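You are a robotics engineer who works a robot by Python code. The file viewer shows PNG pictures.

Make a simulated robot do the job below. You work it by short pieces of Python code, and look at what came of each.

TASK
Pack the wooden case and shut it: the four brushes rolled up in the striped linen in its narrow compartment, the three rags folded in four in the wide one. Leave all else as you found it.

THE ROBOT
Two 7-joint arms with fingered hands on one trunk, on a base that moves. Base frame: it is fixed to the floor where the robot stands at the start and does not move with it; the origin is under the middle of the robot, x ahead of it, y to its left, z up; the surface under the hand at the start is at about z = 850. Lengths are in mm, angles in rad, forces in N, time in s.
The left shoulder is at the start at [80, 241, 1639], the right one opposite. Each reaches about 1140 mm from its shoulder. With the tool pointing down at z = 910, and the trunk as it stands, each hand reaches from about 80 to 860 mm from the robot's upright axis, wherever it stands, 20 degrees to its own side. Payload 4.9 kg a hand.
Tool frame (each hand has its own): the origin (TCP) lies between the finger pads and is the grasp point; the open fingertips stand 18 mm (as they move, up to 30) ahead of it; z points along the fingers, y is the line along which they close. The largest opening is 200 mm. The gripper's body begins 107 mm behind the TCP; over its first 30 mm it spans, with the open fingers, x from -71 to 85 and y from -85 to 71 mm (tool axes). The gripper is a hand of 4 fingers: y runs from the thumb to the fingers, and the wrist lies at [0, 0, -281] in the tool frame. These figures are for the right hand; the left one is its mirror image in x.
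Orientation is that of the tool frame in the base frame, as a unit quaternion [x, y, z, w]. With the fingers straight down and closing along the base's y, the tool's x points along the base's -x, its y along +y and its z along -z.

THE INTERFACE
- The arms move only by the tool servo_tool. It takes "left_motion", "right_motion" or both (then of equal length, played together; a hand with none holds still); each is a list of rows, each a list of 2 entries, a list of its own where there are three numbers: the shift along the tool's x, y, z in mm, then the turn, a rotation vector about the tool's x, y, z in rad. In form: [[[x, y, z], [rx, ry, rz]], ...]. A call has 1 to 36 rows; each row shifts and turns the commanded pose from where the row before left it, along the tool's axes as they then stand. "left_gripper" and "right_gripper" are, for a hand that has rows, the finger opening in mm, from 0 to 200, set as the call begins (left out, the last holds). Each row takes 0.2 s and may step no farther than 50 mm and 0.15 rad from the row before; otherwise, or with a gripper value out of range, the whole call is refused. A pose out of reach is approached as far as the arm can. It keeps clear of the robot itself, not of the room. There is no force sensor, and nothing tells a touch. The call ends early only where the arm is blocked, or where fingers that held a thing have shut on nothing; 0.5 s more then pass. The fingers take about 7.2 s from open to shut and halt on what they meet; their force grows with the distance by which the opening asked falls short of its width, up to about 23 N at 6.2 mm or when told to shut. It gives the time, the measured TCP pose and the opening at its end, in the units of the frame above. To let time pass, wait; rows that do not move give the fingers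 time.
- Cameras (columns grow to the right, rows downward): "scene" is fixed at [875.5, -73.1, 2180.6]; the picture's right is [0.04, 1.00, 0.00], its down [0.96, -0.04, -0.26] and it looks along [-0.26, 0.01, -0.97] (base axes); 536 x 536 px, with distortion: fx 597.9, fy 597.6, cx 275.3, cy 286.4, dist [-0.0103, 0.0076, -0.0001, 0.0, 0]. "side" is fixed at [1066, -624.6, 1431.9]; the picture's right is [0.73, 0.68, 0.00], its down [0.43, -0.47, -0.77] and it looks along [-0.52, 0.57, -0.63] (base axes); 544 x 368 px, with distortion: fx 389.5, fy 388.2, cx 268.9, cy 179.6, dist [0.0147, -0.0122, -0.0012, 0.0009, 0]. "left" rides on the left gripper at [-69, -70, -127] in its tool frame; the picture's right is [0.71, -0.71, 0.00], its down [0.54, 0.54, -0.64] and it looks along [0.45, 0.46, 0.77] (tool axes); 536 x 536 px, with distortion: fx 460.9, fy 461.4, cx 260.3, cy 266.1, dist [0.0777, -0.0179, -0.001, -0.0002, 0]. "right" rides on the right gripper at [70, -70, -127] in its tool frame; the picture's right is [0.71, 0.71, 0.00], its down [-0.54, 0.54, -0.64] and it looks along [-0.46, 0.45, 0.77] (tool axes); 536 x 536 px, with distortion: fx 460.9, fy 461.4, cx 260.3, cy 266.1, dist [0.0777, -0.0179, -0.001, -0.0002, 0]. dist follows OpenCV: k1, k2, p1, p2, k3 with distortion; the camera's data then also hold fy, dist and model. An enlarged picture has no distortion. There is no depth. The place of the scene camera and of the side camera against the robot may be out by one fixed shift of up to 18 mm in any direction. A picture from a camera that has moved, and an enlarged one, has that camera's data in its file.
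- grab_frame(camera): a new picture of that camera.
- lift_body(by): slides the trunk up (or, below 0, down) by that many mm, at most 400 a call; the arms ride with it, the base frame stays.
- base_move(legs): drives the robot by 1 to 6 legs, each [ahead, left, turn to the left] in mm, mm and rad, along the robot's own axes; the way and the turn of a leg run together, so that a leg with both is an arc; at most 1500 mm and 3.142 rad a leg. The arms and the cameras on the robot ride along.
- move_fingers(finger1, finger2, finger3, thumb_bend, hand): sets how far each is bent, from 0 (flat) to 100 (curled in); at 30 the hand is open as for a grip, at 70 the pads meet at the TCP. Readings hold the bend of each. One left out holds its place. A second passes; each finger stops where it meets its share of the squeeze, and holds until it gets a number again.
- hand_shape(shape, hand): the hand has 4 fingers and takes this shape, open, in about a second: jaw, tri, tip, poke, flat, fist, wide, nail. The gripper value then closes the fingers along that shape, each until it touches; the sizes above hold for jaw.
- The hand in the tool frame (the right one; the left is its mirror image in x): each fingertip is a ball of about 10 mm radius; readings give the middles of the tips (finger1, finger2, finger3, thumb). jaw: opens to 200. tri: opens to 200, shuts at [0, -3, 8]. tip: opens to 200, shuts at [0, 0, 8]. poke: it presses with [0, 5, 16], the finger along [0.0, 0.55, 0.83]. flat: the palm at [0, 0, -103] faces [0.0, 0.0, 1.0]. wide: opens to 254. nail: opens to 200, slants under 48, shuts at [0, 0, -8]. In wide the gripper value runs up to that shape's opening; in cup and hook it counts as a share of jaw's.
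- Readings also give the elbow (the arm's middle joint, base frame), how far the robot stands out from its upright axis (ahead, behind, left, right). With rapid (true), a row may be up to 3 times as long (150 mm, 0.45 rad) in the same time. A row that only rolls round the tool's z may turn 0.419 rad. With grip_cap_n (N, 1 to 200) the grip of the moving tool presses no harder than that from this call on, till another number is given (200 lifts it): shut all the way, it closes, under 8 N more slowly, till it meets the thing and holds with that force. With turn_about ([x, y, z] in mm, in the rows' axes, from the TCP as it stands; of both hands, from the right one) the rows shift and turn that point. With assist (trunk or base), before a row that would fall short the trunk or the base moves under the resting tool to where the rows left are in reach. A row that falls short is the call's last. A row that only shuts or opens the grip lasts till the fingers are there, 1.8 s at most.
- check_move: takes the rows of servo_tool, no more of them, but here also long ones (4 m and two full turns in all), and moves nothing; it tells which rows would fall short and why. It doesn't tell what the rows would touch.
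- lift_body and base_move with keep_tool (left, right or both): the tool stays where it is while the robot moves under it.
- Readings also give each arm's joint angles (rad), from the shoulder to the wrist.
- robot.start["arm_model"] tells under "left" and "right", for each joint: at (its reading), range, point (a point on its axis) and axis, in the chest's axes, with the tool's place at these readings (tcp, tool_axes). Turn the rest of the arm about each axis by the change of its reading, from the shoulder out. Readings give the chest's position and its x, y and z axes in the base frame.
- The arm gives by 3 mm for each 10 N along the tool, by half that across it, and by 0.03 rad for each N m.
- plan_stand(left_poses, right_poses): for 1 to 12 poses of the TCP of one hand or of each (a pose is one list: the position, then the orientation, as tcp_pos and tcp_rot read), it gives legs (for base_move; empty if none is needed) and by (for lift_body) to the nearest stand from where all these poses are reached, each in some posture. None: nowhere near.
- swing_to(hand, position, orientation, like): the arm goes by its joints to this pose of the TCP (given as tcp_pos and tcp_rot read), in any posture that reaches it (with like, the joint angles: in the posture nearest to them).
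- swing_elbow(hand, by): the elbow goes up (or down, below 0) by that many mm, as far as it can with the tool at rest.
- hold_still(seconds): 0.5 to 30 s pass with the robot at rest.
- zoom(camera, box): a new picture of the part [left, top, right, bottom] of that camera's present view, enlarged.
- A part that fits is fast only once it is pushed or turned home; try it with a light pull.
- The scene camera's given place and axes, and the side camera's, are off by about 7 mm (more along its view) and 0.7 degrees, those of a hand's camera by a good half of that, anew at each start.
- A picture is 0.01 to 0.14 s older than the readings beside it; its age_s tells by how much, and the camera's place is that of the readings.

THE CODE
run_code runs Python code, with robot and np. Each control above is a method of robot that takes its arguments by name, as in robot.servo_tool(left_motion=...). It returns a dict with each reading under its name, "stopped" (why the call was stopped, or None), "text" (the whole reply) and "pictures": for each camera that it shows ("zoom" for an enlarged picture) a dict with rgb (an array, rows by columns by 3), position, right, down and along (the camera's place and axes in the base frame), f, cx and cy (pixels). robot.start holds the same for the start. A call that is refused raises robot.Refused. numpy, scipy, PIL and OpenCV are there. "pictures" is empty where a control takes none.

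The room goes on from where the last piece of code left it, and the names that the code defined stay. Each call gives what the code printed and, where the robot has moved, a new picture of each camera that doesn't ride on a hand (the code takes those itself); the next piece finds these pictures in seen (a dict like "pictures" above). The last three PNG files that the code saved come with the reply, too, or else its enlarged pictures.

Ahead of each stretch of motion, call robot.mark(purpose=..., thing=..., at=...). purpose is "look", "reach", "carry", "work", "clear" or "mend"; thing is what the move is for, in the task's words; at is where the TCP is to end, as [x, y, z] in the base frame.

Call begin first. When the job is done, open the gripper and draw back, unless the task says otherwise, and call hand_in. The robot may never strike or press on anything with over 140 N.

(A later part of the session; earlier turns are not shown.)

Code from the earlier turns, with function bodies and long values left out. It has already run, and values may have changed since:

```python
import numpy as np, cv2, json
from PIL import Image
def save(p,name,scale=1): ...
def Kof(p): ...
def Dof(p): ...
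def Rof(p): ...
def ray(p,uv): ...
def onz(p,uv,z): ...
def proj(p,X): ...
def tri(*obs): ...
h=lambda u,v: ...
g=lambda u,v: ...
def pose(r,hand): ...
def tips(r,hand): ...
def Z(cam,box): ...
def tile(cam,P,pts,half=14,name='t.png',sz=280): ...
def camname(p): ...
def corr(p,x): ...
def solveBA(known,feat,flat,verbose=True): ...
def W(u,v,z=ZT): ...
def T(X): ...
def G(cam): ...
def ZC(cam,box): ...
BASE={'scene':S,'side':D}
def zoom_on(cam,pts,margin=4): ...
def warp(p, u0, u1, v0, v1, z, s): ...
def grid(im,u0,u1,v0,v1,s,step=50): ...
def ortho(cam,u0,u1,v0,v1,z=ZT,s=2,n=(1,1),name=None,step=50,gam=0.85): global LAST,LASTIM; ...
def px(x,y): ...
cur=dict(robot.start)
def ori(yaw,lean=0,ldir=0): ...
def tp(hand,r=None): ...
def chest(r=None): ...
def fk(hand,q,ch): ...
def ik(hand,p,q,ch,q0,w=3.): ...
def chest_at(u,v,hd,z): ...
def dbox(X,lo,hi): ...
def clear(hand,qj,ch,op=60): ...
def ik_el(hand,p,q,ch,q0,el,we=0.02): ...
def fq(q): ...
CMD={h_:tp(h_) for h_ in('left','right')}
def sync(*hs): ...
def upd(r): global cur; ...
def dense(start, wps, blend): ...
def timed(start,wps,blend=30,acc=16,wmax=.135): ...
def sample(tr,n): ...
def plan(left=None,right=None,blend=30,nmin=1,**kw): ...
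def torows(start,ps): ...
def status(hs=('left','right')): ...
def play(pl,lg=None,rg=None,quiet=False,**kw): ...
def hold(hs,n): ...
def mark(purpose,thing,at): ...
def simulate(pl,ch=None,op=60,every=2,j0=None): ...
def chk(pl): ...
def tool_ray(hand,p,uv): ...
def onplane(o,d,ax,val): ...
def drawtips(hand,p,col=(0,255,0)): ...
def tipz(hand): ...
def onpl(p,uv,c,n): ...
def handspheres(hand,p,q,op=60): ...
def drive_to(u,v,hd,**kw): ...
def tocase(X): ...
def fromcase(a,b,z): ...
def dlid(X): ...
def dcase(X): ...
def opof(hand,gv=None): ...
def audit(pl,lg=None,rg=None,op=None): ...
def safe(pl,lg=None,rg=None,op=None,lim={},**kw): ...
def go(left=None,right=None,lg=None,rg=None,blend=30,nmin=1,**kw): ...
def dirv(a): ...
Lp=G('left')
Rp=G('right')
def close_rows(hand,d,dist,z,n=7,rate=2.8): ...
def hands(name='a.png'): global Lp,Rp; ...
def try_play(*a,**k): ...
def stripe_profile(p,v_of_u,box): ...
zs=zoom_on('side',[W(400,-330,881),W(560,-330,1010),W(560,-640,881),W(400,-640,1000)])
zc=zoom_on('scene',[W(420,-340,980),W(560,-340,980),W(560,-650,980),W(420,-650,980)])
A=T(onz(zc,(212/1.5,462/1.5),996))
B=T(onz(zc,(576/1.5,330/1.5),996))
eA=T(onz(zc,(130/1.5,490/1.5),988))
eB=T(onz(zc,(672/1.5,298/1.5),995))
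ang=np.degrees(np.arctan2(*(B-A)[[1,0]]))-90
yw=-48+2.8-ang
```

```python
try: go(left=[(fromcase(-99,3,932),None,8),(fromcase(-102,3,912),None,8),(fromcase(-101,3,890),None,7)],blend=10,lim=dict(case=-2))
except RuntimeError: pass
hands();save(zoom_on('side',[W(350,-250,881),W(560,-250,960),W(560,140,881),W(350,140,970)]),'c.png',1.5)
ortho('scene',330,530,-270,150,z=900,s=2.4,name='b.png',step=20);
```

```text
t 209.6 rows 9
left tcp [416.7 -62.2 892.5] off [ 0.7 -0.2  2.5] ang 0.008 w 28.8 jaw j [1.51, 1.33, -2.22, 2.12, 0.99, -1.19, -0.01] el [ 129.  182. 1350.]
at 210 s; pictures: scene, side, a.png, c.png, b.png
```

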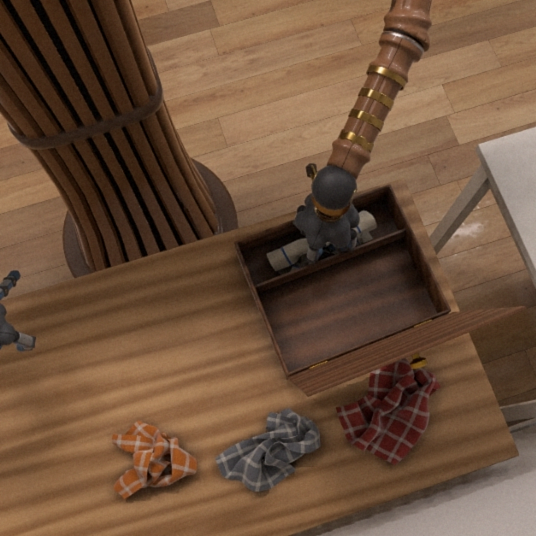

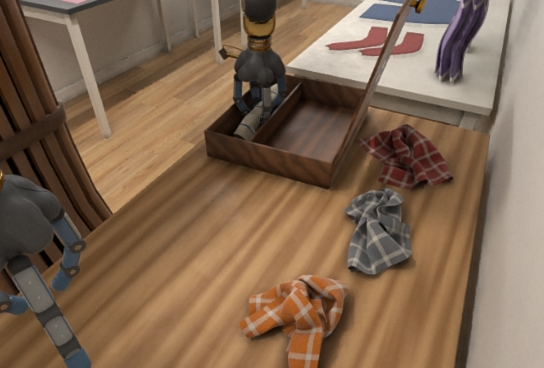

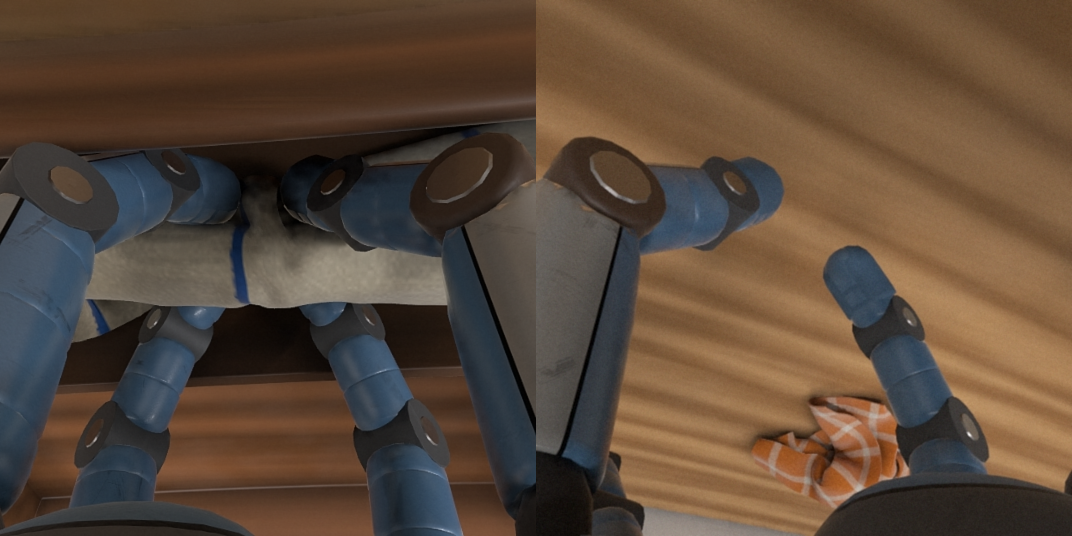

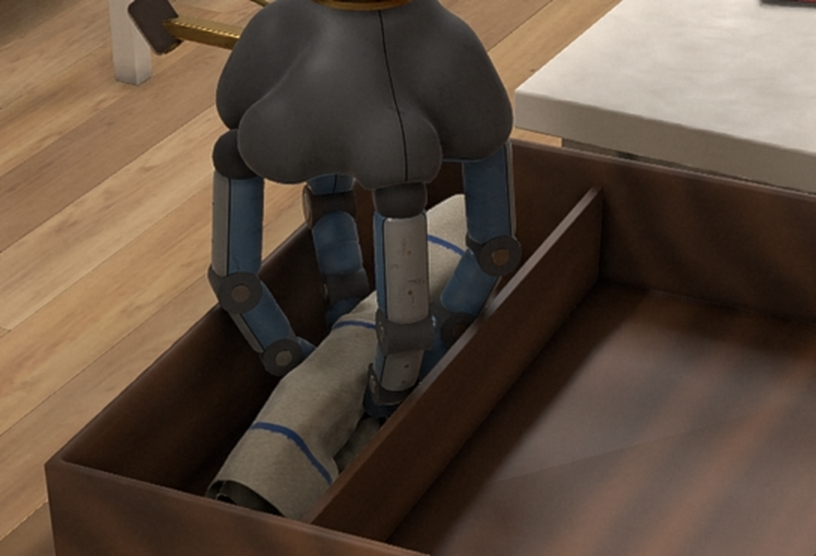

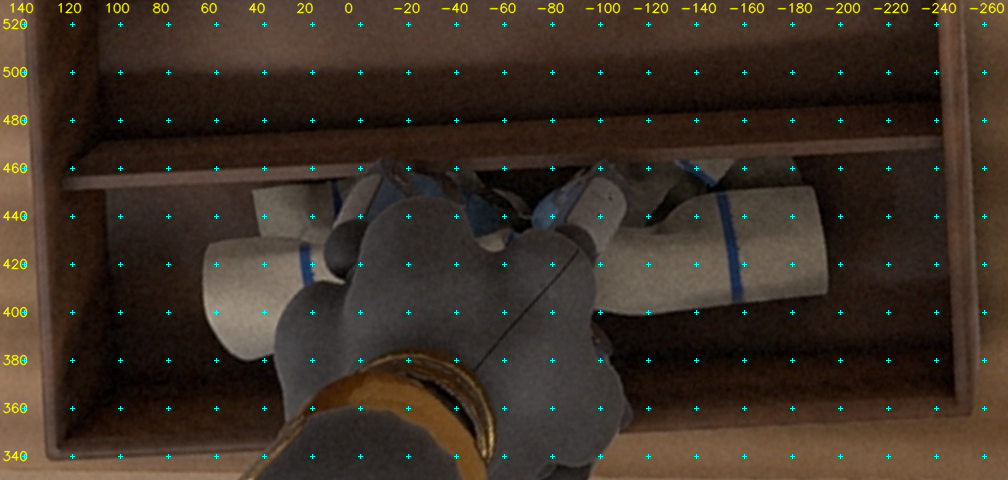

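```python
mark('clear','roll of brushes',[420,-250,1040])
p,q=CMD['left']
try_play({'left':[(p+[0,0,dz],q) for dz in (4,8,12,15,17,18,18)]},lg=60,grip_cap_n=200)
hands('b.png')
go(left=[(p+[0,0,70],None,12)],lim=dict(case=-8),quiet=True)
hands()
```

```text
t 212.0 rows 7
left tcp [418.6 -61.1 910.1] off [2.6 0.8 2.1] ang 0.032 w 60.9 jaw j [1.52, 1.35, -2.19, 2.16, 1.0, -1.21, 0.02] el [ 127.  186. 1359.]
at 213 s; pictures: scene, side, b.png, a.png
```

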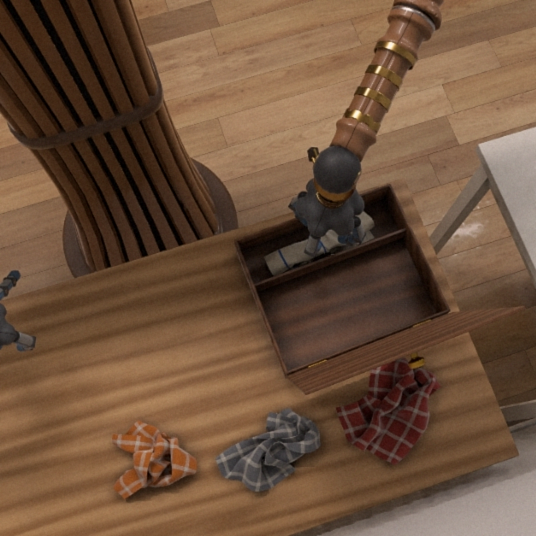

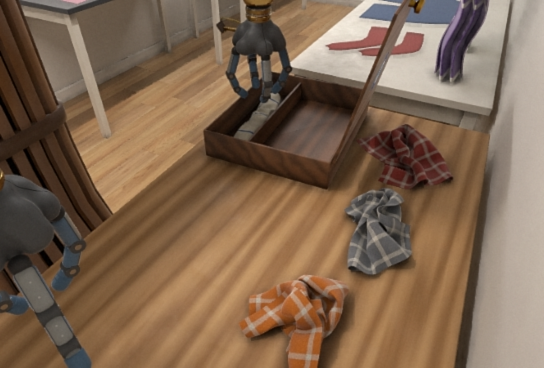

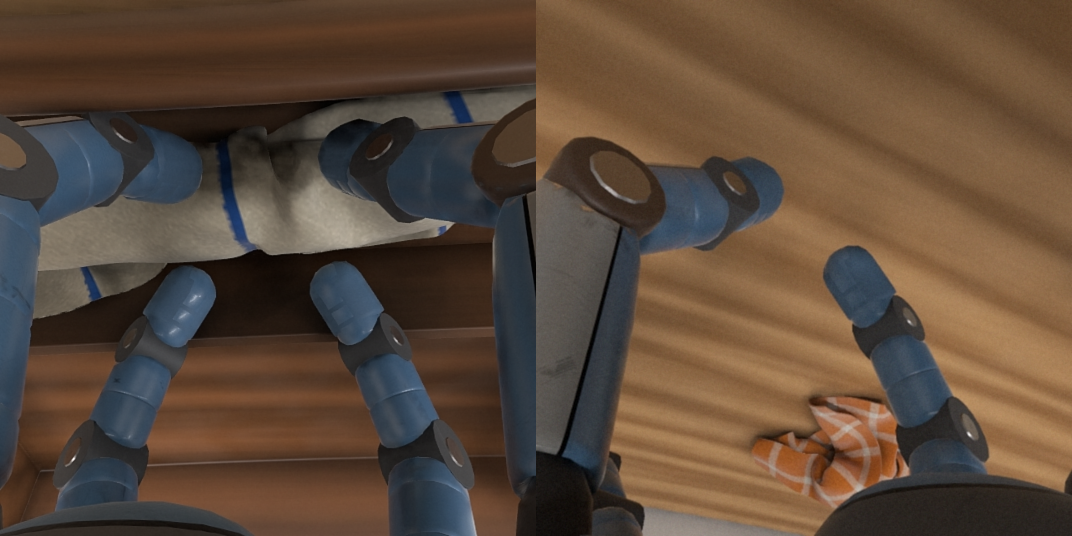

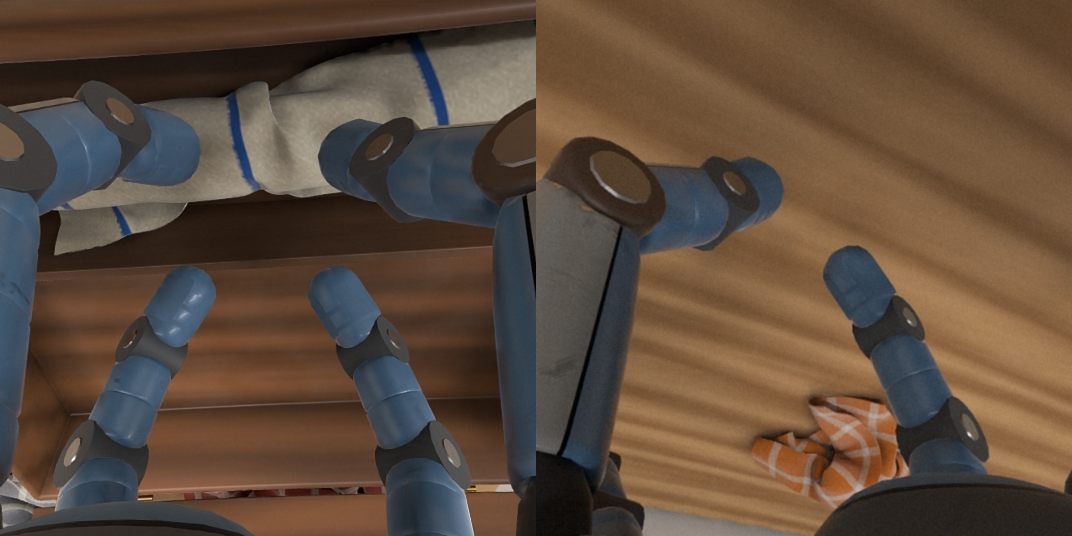

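```python
def look2(u0,u1,v0,v1,z=862,s=4,name='a.png',step=20,gam=.75):
    a=ortho('scene',u0,u1,v0,v1,z=z,s=s,step=step,gam=gam,name=name)
def sidez(u0,u1,v0,v1,z1=900,name='b.png',sc=1.8,gam=.8):
    global zs
    zs=zoom_on('side',[W(a,b,c) for a in(u0,u1) for b in(v0,v1) for c in(851,z1)],margin=0);save((255*(zs['rgb']/255.)**gam).astype(np.uint8),name,sc)
look2(660,860,-690,-460);sidez(690,830,-670,-490)
```

```text
at 213 s; pictures: a.png, b.png
```

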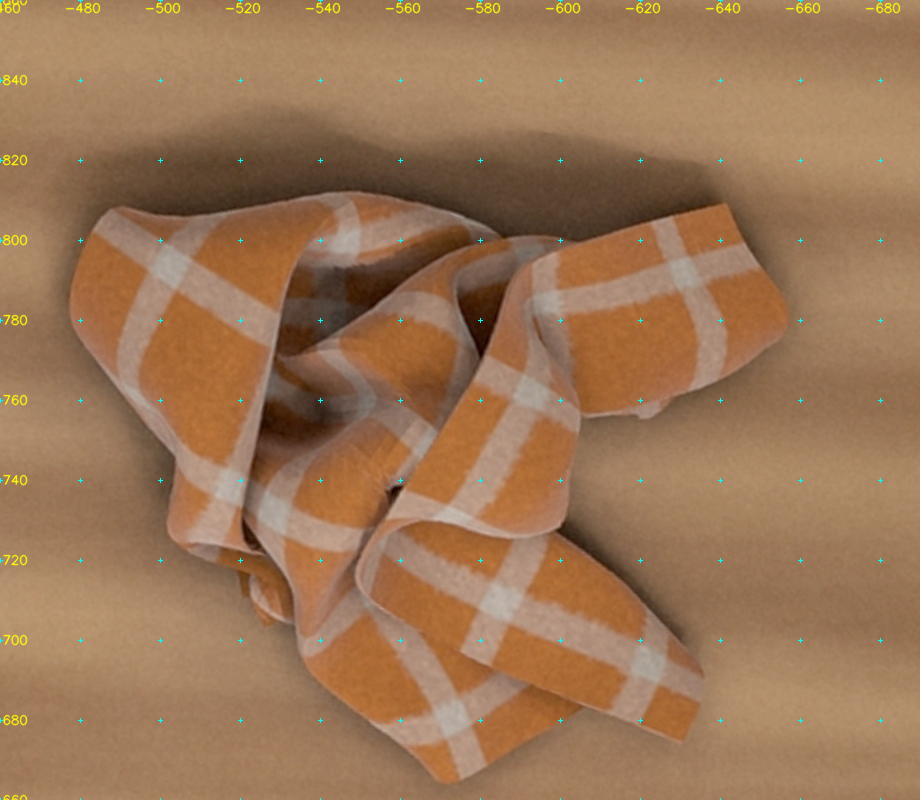

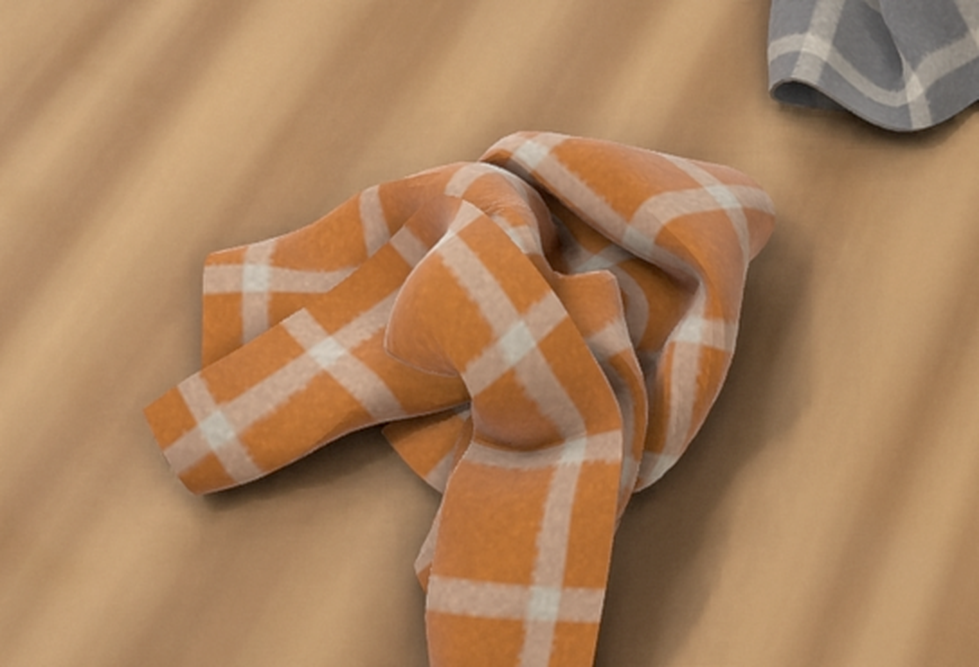

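```python
look2(720,910,-460,-190);sidez(740,890,-440,-210);look2(700,950,-180,100,s=3.4,name='c.png')
```

```text
at 213 s; pictures: a.png, b.png, c.png
```

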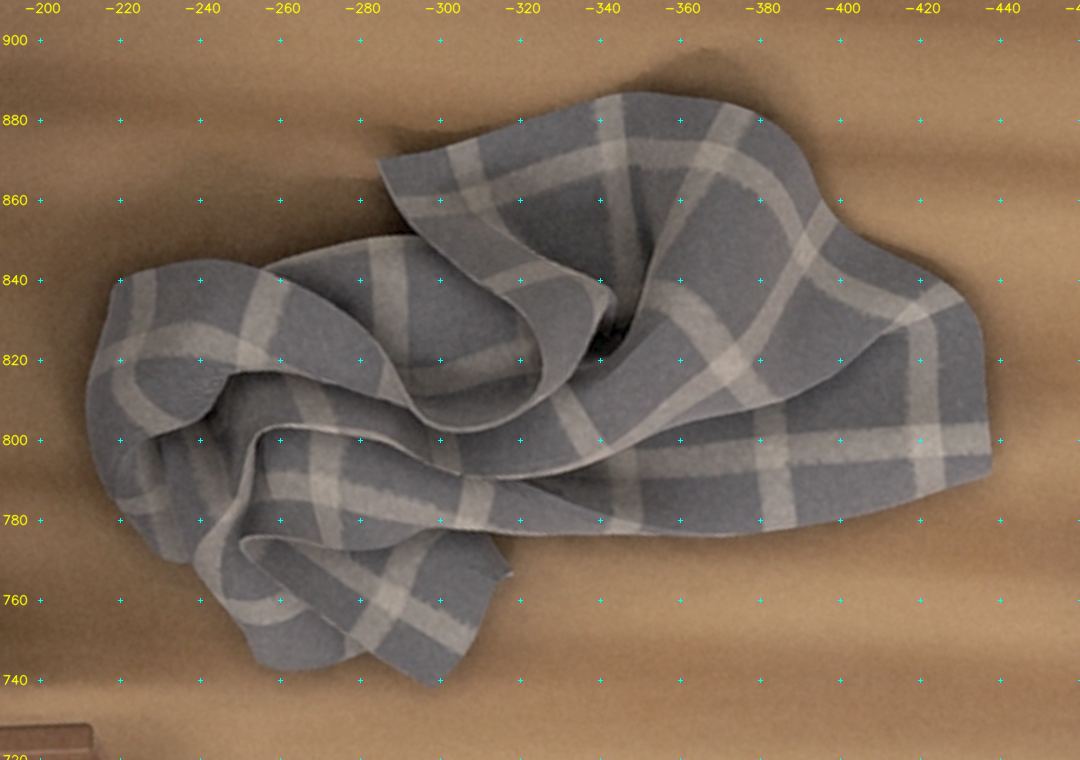

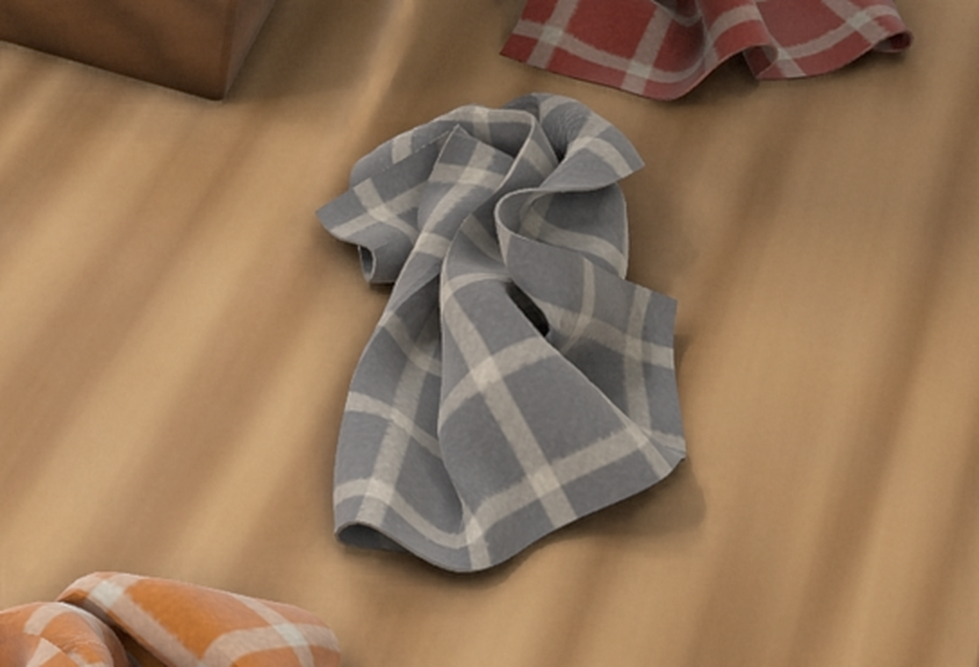

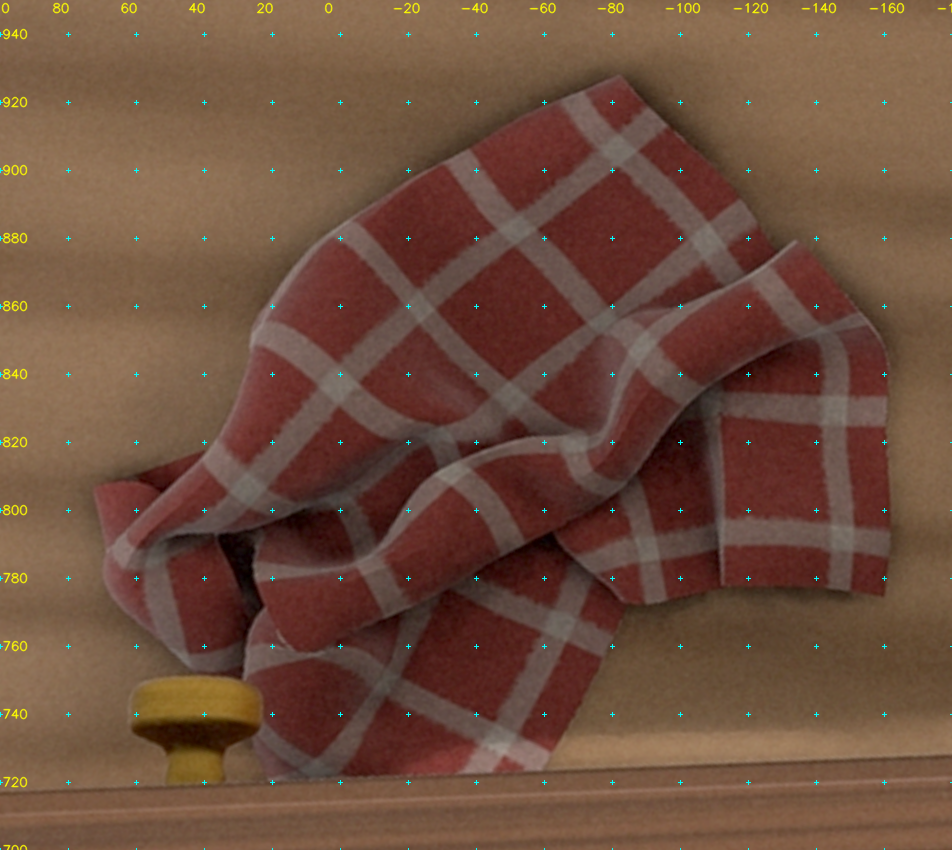

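```python
def tri_os(uv,zo,pic,pix,sc=1.0):
    S_=BASE['scene'];X,e=tri((S_,tuple(proj(S_,W(uv[0],uv[1],zo))[0])),(pic,(pix[0]/sc,pix[1]/sc)));return T(X).round(1),e
zs=zoom_on('side',[W(a,b,c) for a in(690,830) for b in(-670,-490) for c in(851,900)],margin=0)
for nm,uv,pix in [('A',(675,-630.5),(143,410)),('A x',(694,-622),(215,428)),('A x2',(710,-585),(325,352)),('A fold',(690,-636),(195,492)),('B x',(793,-631),(543,602)),('B x2',(785,-596),(577,447)),('x3',(762,-590),(516,341)),('under',(680,-573),(257,278)),('far',(794,-502),(718,195))]:
    print(nm,*tri_os(uv,862,zs,pix,1.8))
ortho('scene',330,720,-280,180,z=921,s=2,name='a.png',step=20);
```

```text
A [ 675.4 -628.1  872.9] [0.8, 0.8]
A x [ 693.5 -621.1  867. ] [1.0, 1.0]
A x2 [ 708.9 -585.1  862.8] [1.2, 1.2]
A fold [ 691.9 -636.1  858.7] [2.3, 2.3]
B x [ 791.6 -628.6  872.9] [1.6, 1.6]
B x2 [ 784.7 -591.6  882.8] [0.8, 0.8]
x3 [ 762.5 -581.7  901.8] [1.1, 1.1]
under [ 680.  -572.9  862.8] [0.1, 0.1]
far [ 792.8 -499.5  880.6] [1.5, 1.5]
at 213 s; pictures: a.png
```

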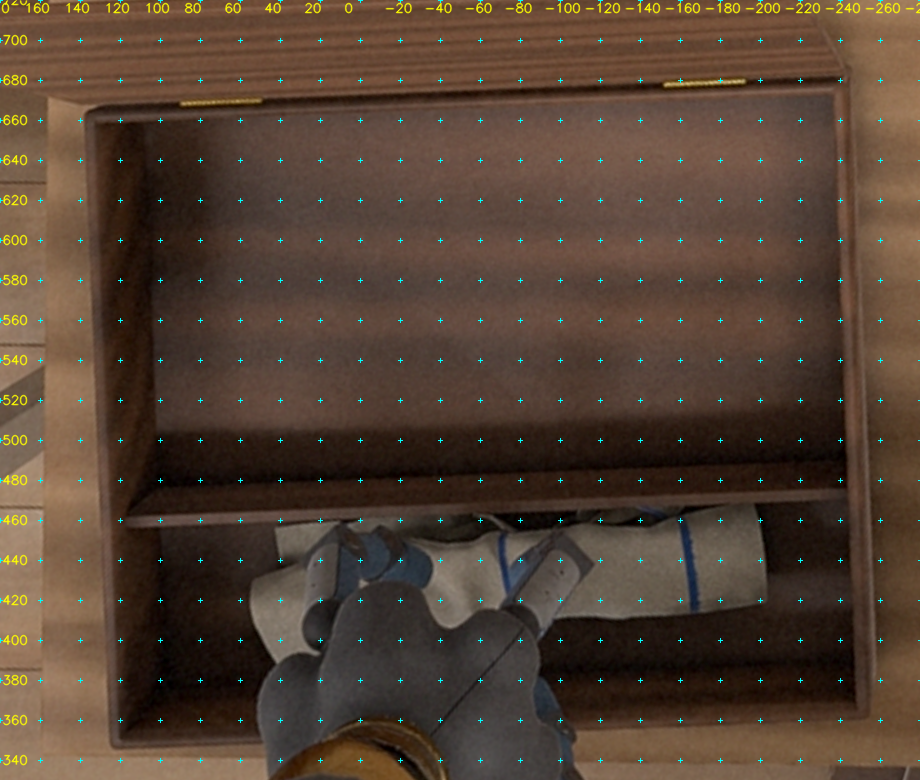

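```python
CASE=dict(c=np.array([514.,-59,0]),a=np.radians(2.4))
mark('reach','orange rag',[580,-520,960])
go(left=[([440,-150,1000],None),([560,-480,975],ori(-25))],lg=30)
r=upd(robot.hand_shape(shape='fist',hand='left'));print(r['time_s'],r['left_fingertips'],r['left_bend'])
save(zoom_on('side',[W(a,b,c) for a in(490,630) for b in(-550,-410) for c in(950,1100)]),'b.png',1.3)
r=upd(robot.move_fingers(finger2=62,thumb_bend=62,hand='left'));print(r['time_s'],r['left_fingertips'],r['left_bend'],r['left_gripper_width'])
save(zoom_on('side',[W(a,b,c) for a in(490,630) for b in(-550,-410) for c in(950,1100)]),'c.png',1.3);hands()
```

```text
t 217.1 rows 13
left tcp [ 559.9 -480.1  975.5] off [-0.1 -0.1  0.5] ang 0.004 w 29.6 jaw j [0.52, 1.11, -1.72, 1.86, 1.09, -1.58, 0.94] el [ 440.  -81. 1276.]
218.7 [[-7.1, -8.0, -6.7], [2.3, 0.8, -5.4], [5.0, -10.1, -7.2], [0.5, 0.6, -23.0]] [75.0, 76.0, 76.0, 94.0]
220.0 [[-10.9, -1.8, -19.0], [0.0, 26.7, 6.2], [4.0, -5.5, -18.5], [-0.2, 2.4, -37.5]] [77.0, 64.0, 80.0, 100.0] 6.9
at 220 s; pictures: scene, side, b.png, c.png, a.png
```

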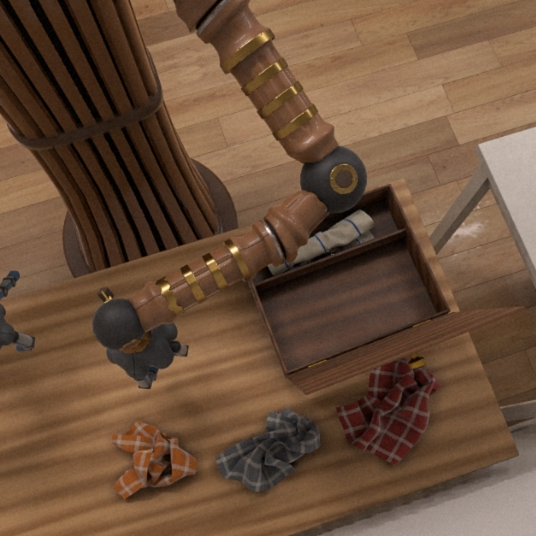

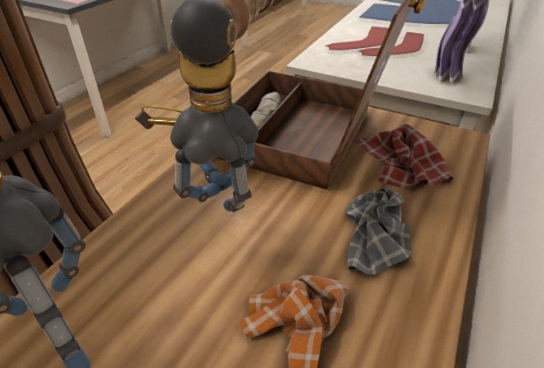

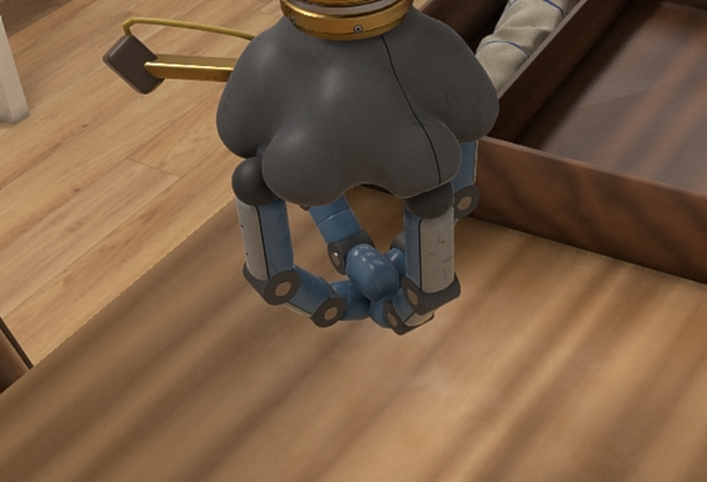

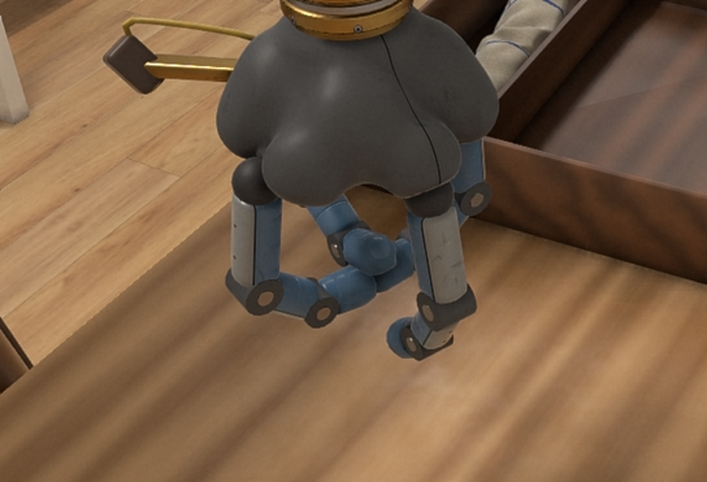

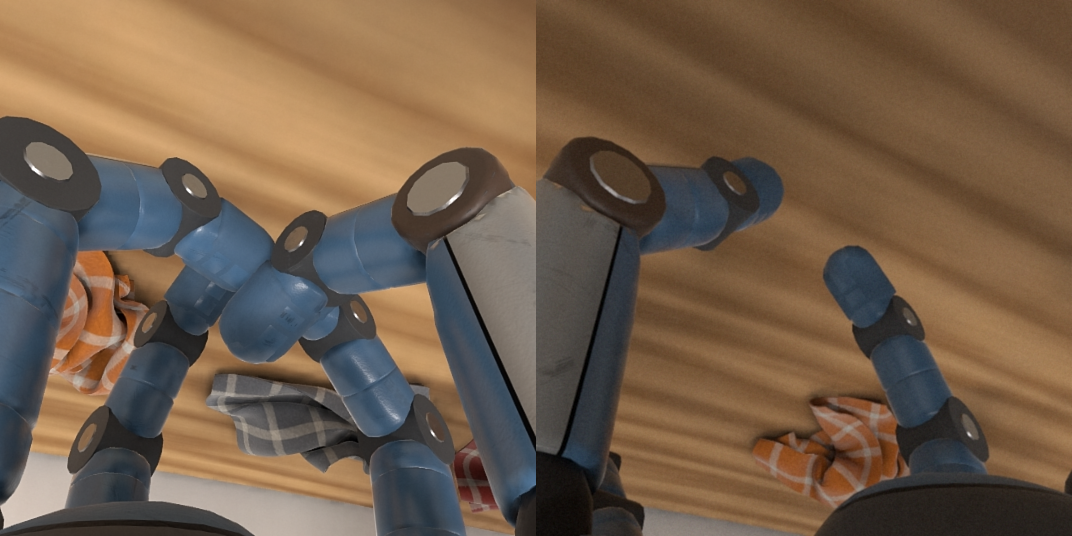

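```python
r=upd(robot.move_fingers(finger1=62,finger3=62,thumb_bend=100,hand='left'));print(r['time_s'],r['left_fingertips'],r['left_bend'],r['left_gripper_width'])
r=upd(robot.move_fingers(finger2=90,hand='left'));print(r['time_s'],r['left_fingertips'],r['left_bend'],r['left_gripper_width'])
save(zoom_on('side',[W(a,b,c) for a in(490,630) for b in(-550,-410) for c in(950,1100)]),'c.png',1.3);hands()
```

```text
221.3 [[-13.0, -0.4, -11.0], [0.3, 29.7, 8.1], [15.2, -0.5, -8.3], [-0.2, 33.3, -49.3]] [74.0, 62.0, 73.0, 99.0] 37.0
222.6 [[-24.4, 0.2, 3.6], [-0.4, -0.5, -9.6], [26.7, 0.3, 6.1], [0.6, 34.0, -51.5]] [65.0, 78.0, 64.0, 100.0] 54.8
at 223 s; pictures: scene, side, c.png, a.png
```

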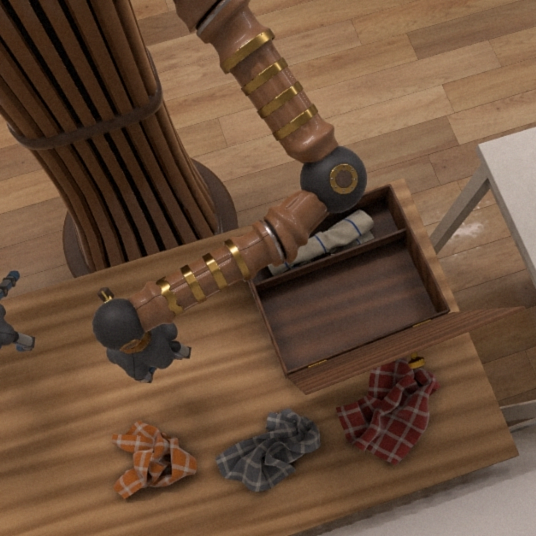

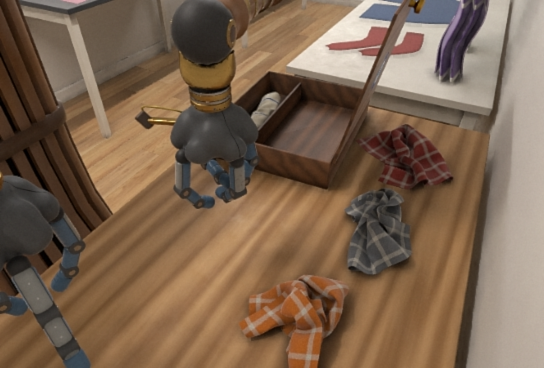

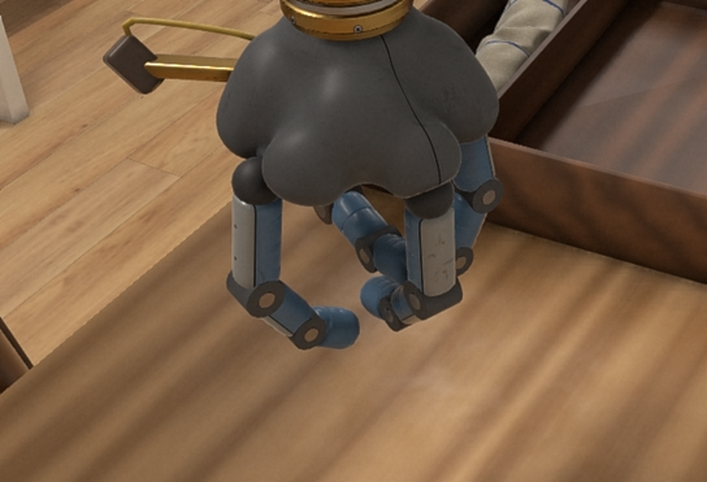

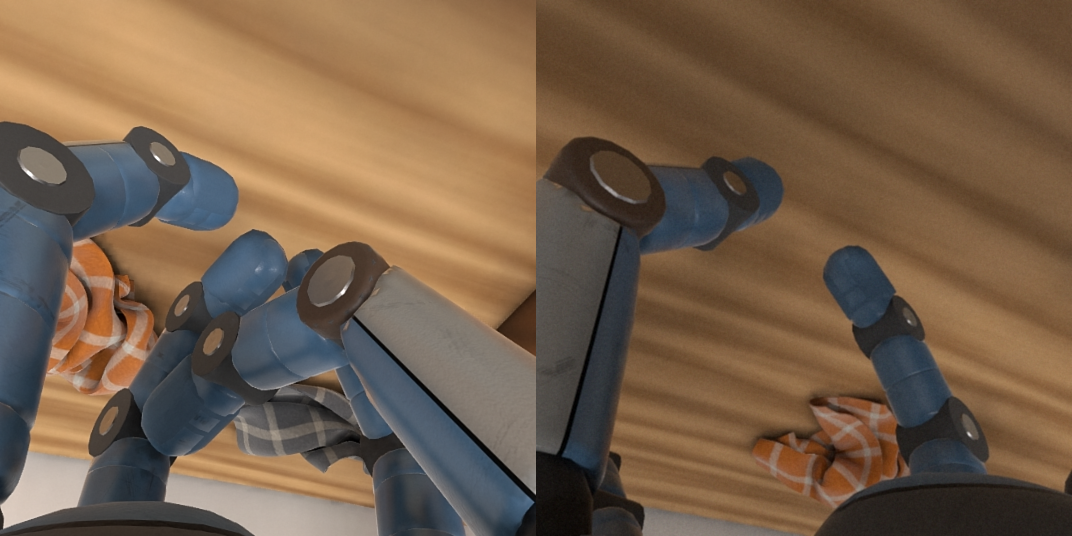

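```python
def fingers(hand,**k):
    r=upd(robot.move_fingers(hand=hand,**k));print(hand,r['time_s'],r[hand+'_fingertips'],r[hand+'_bend'],r['stopped']);return r
def handspheres(hand,p,q,op=None):
    s=[([0,0,-136],72),([0,0,-190],45),([0,0,-230],42),([0,0,-281],44),([70 if hand=='right' else -70,-70,-127],20)]
    sx=1 if hand=='right' else -1;F=np.array(cur[hand+'_fingertips'])
    for i,d in enumerate(([sx,0],[0,1],[-sx,0],[0,-1])):
        r=F[i,:2]@d;z=F[i,2]
        if op is not None and cur[hand+'_shape']!='fingers': r=(op[0] if d[0] else op[1])/2+10;z=np.interp(r,[110,146],[8,-11])
        k=[-34,-1,10,37,110,146];I=lambda y:np.interp(r,k,y)
        for rr,zz,ra in ((r,z,10),(I([-12,22,29,54,111,131]),I([-38,-12,-8,-11,-17,-31]),12),(I([28,54,56,72,98,104]),I([-48,-40,-42,-50,-58,-65]),14),(I([43,56,57,65,78,80]),-85,12)): s.append(([d[0]*rr,d[1]*rr,zz],ra))
    return p+q.apply(np.array([a for a,b in s],float)),np.array([b for a,b in s],float)
def at(pt,q,off=(0,0,8)): return np.array(pt,float)-q.apply(np.array(off,float))   # TCP that puts the pinch point at pt
mark('reach','orange rag',[660,-610,900])
upd(robot.hand_shape(shape='fist',hand='right'))
fingers('right',finger1=60,finger3=60,thumb_bend=100,finger2=85)
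fingers('left',finger1=67,finger3=58,finger2=85)
qA=ori(-115,40,155);qB=ori(0,35,-90)
pl=plan(left=[(at([640,-600,915],qA),qA,30)],right=[(at([785,-715,915],qB),qB,30)])
print(audit(pl));safe(pl)
print(cur['left_fingertips'],cur['right_fingertips']);hands()
```

```text
right 225.5 [[28.5, -0.3, 3.8], [0.5, 1.9, -7.2], [-27.9, 0.1, 2.0], [0.0, 22.8, -38.3]] [64.0, 77.0, 65.0, 100.0] None
left 226.8 [[-16.7, -0.3, 8.5], [-0.2, -2.6, -10.2], [42.4, 0.0, 8.0], [0.0, 33.6, -52.4]] [67.0, 78.0, 57.0, 100.0] None
{'left': {'lid': 190, 'case': 184, 'table': 43, 'wall': 329, 'ik': 0, 'j': [0.25, 1.34, -2.19, 1.81, 0.33, -1.03, 0.17]}, 'right': {'lid': 434, 'case': 436, 'table': 35, 'wall': 153, 'ik': 0, 'j': [0.73, 1.01, -1.41, 0.98, 1.64, -1.27, 0.11]}, 'hands': 76}
t 231.4 rows 15
left tcp [ 635.8 -598.3  921.6] off [ 0.5 -0.5  0.5] ang 0.006 w 55.9 fingers j [0.25, 1.34, -2.19, 1.83, 0.32, -1.05, 0.18] el [ 497. -168. 1353.]
right tcp [ 785.5 -720.7  920.8] off [ 0.5 -1.1 -0.8] ang 0.006 w 61.7 fingers j [0.75, 1.0, -1.4, 1.02, 1.6, -1.28, 0.13] el [ 381. -954. 1244.]
[[-16.7, -0.3, 8.5], [0.2, -2.9, -9.3], [42.4, 0.0, 8.0], [-0.3, 32.7, -52.9]] [[34.7, 0.0, 7.7], [0.7, -2.5, -9.4], [-35.2, -1.1, 7.9], [0.2, 33.3, -52.7]]
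at 231 s; pictures: scene, side, a.png
```

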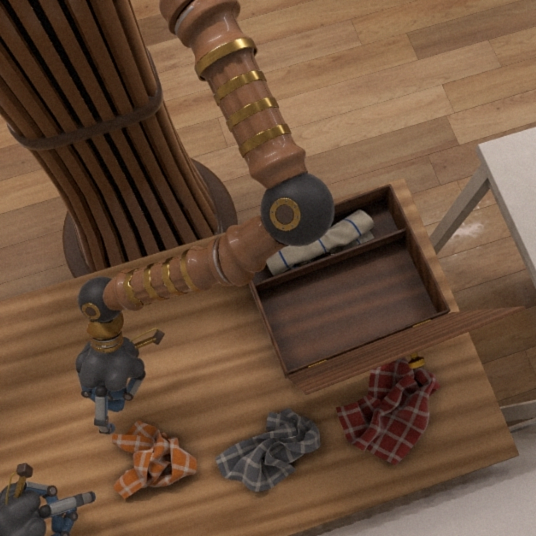

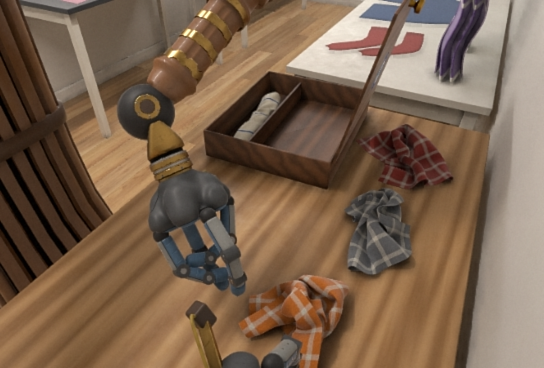

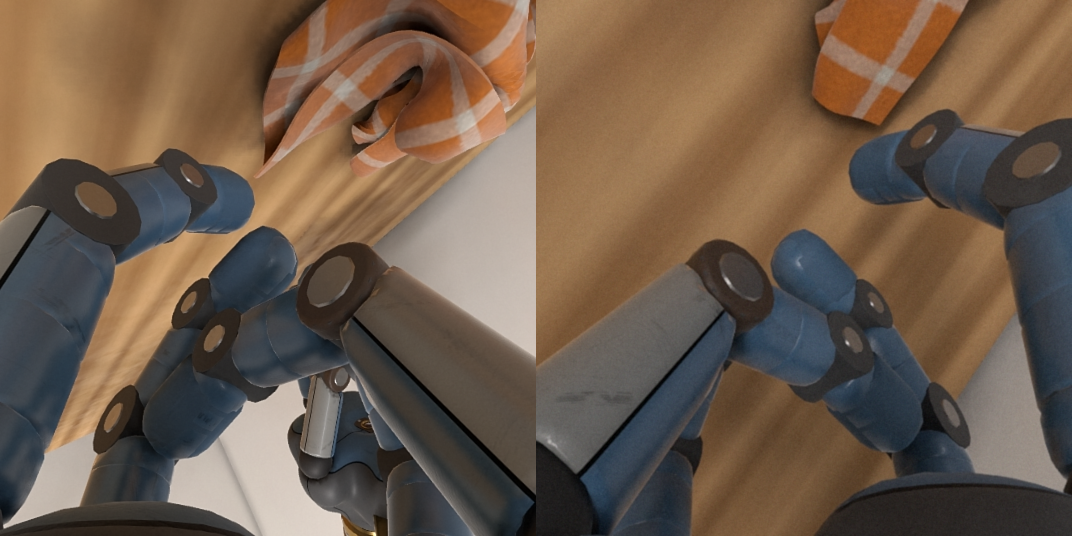

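```python
print('A',*tri_os((675,-630.5),862,Lp,(256,179)))
print('B',*tri_os((809,-641.5),862,Rp,(343,125)),'Bx',*tri_os((793,-631),862,Rp,(348,76)),'fold',*tri_os((779,-657),862,Rp,(285,106)))
a=ZC('left',[220,40,400,220]);b=ZC('right',[260,0,440,180]);Image.fromarray(np.hstack([a['rgb'],b['rgb']])).save('a.png')
```

```text
A [ 676.  -627.9  874.4] [0.5, 0.5]
B [ 809.8 -642.   862. ] [0.9, 0.9] Bx [ 793.6 -629.   871. ] [0.5, 0.5] fold [ 779.6 -657.   863.2] [0.6, 0.6]
at 231 s; pictures: a.png
```

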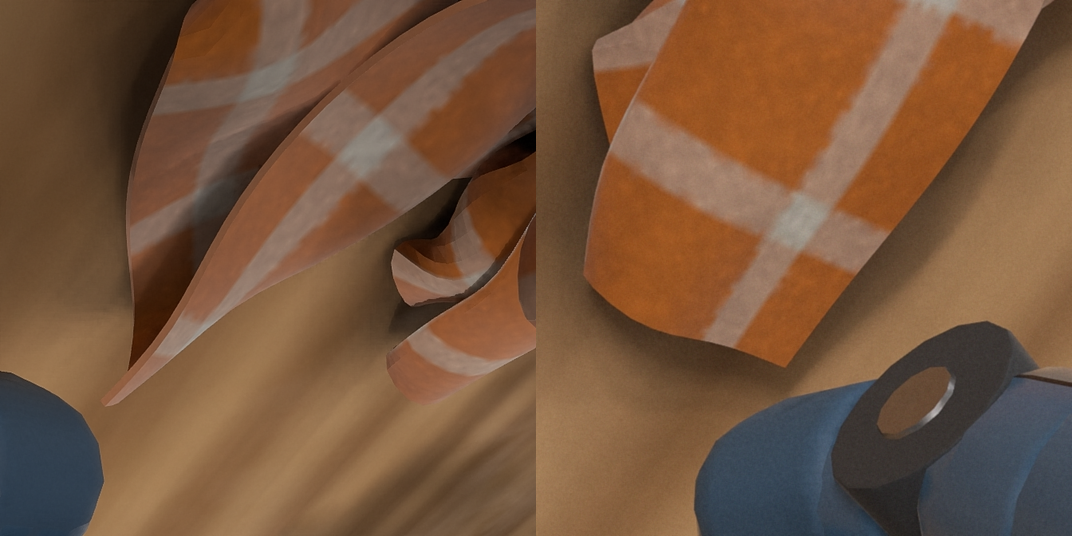

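```python
fingers('right',finger1=58,finger3=67)
qA=ori(-115,38,155);qB=ori(-10,38,-100)
tA=(-16.5,0,8);tB=(-16.5,0,8)
gA=np.array([682.5,-622,863]);gB=np.array([797,-641,863])
mark('reach','orange rag',list(at(gA,qA,tA)))
pl=plan(left=[(at(gA-26*dirv(-25)+[0,0,8],qA,tA),qA,15),(at(gA-20*dirv(-25),qA,tA),None,6),(at(gA,qA,tA),None,5)],right=[(at(gB-32*dirv(80)+[0,0,8],qB,tB),qB,15),(at(gB-25*dirv(80),qB,tB),None,6),(at(gB,qB,tB),None,5)],blend=6)
print(audit(pl));safe(pl)
print(tipz('left'),tipz('right'));hands();sidez(660,820,-670,-570,z1=920,sc=1.5)
```

```text
right 232.7 [[42.2, -0.5, 8.0], [0.7, -2.5, -9.4], [-17.8, 0.0, 8.0], [0.2, 33.3, -52.7]] [57.0, 78.0, 67.0, 100.0] None
{'left': {'lid': 206, 'case': 216, 'table': 2, 'wall': 273, 'ik': 0, 'j': [0.15, 1.3, -2.17, 1.56, 0.43, -0.88, 0.09]}, 'right': {'lid': 357, 'case': 360, 'table': 2, 'wall': 150, 'ik': 0, 'j': [0.66, 0.91, -1.39, 1.01, 1.56, -1.08, 0.3]}, 'hands': 18}
t 235.6 rows 12
left tcp [ 689.9 -626.   879.2] off [ 0.1 -0.6 -0.3] ang 0.004 w 55.9 fingers j [0.15, 1.3, -2.17, 1.58, 0.43, -0.89, 0.09] el [ 499. -212. 1339.]
right tcp [ 798.7 -634.3  878.7] off [ 0.3 -1.3 -0.8] ang 0.005 w 66.1 fingers j [0.68, 0.91, -1.4, 1.04, 1.55, -1.08, 0.32] el [ 379. -917. 1210.]
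[[ 682.8 -622.3  862.2]
 [ 684.4 -620.2  887.4]
 [ 724.7 -642.2  898.9]
 [ 646.8 -643.3  920. ]] [[ 804.9 -596.7  898.5]
 [ 794.4 -640.3  887.8]
 [ 797.1 -643.2  861.4]
 [ 825.5 -672.1  920. ]]
at 236 s; pictures: scene, side, a.png, b.png
```

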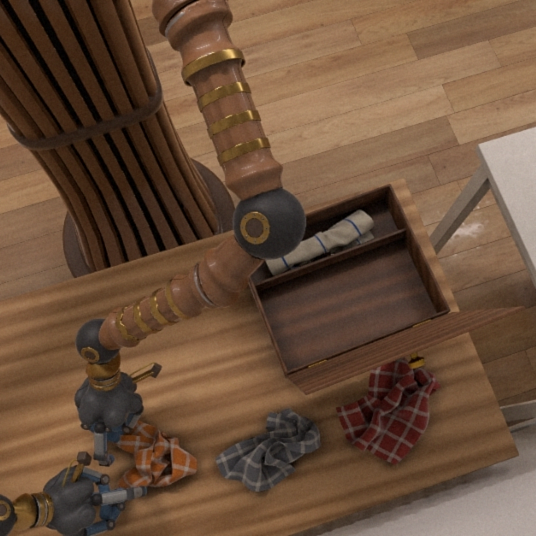

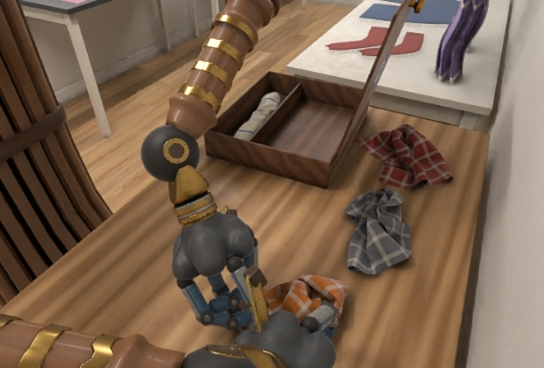

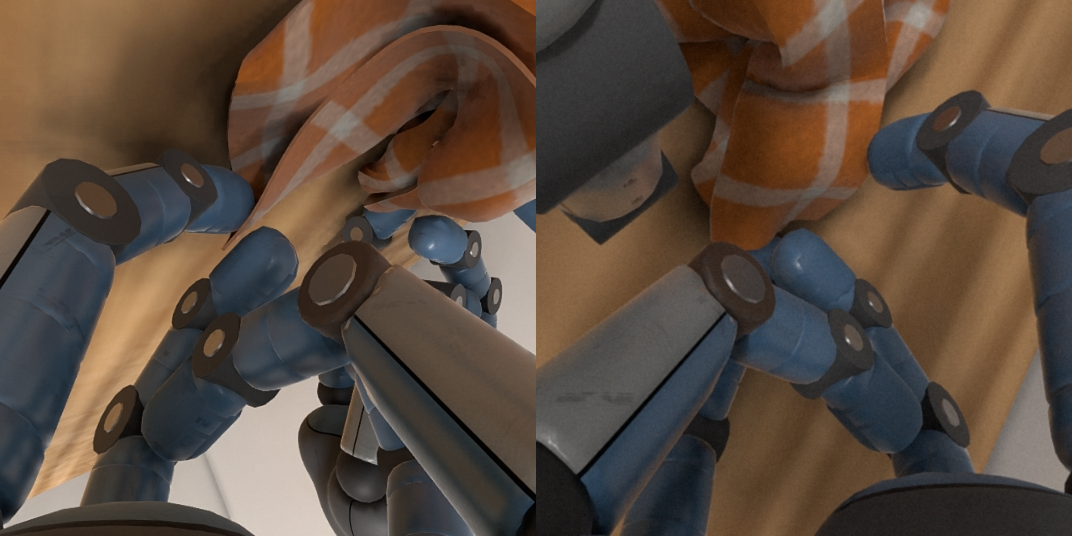

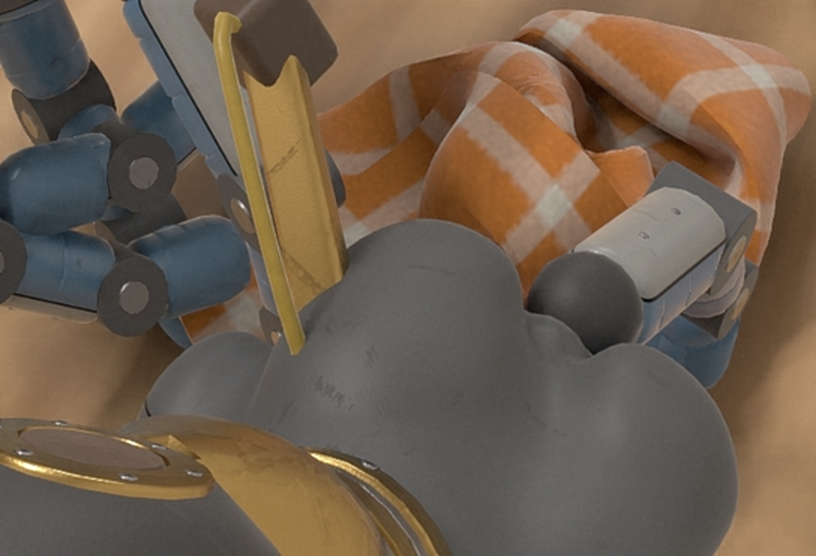

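```python
a=ZC('left',[340,140,490,290]);b=ZC('right',[160,130,340,310]);Image.fromarray((255*(np.hstack([a['rgb'],b['rgb']])/255.)**.7).astype(np.uint8)).save('a.png')
```

```text
at 236 s; pictures: a.png
```

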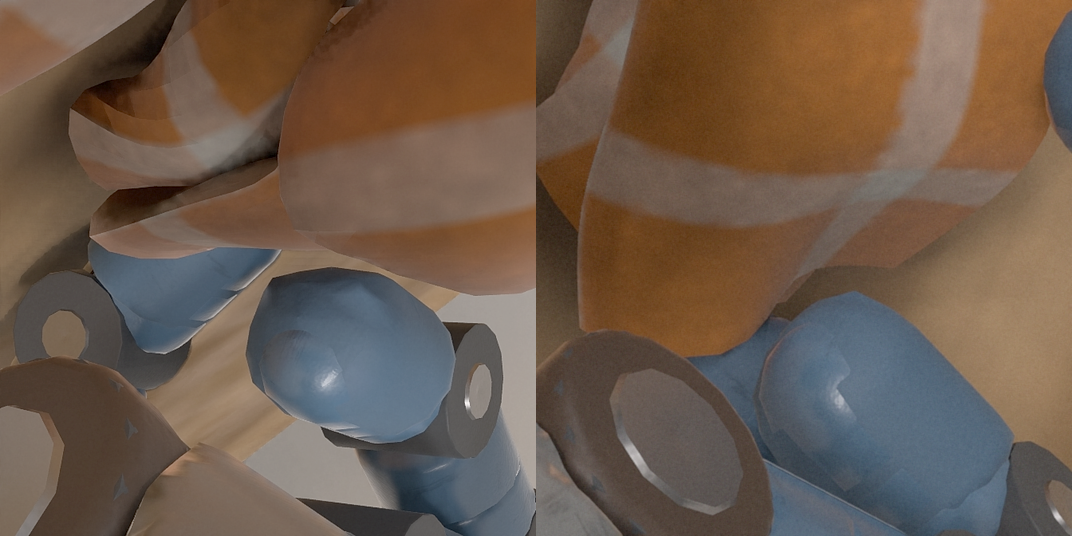

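```python
mark('work','orange rag',list(CMD['right'][0]))
fingers('right',finger1=73,finger3=72);fingers('left',finger1=72,finger3=73)
try_play(hold(['left','right'],4),quiet=True)
print(cur['left_fingertips'],cur['right_fingertips'],cur['left_bend'],cur['right_bend']);hands()
```

```text
right 236.9 [[23.1, 0.2, 10.7], [0.4, -3.2, -11.2], [-8.5, -0.5, 6.3], [-0.4, 33.1, -52.7]] [64.0, 79.0, 71.0, 100.0] None
left 238.2 [[-10.1, 0.4, 7.5], [0.9, -2.4, -11.2], [23.5, 0.3, 11.4], [0.1, 33.4, -53.0]] [70.0, 79.0, 64.0, 100.0] None
[[-10.6, -0.1, 7.8], [-0.4, -3.2, -11.3], [9.1, -0.7, 7.3], [0.1, 33.4, -53.0]] [[7.9, 0.1, 6.4], [-0.5, -3.3, -12.4], [-8.5, -0.5, 6.3], [-0.1, 33.4, -53.1]] [70.0, 79.0, 71.0, 100.0] [71.0, 79.0, 71.0, 100.0]
at 240 s; pictures: scene, side, a.png
```

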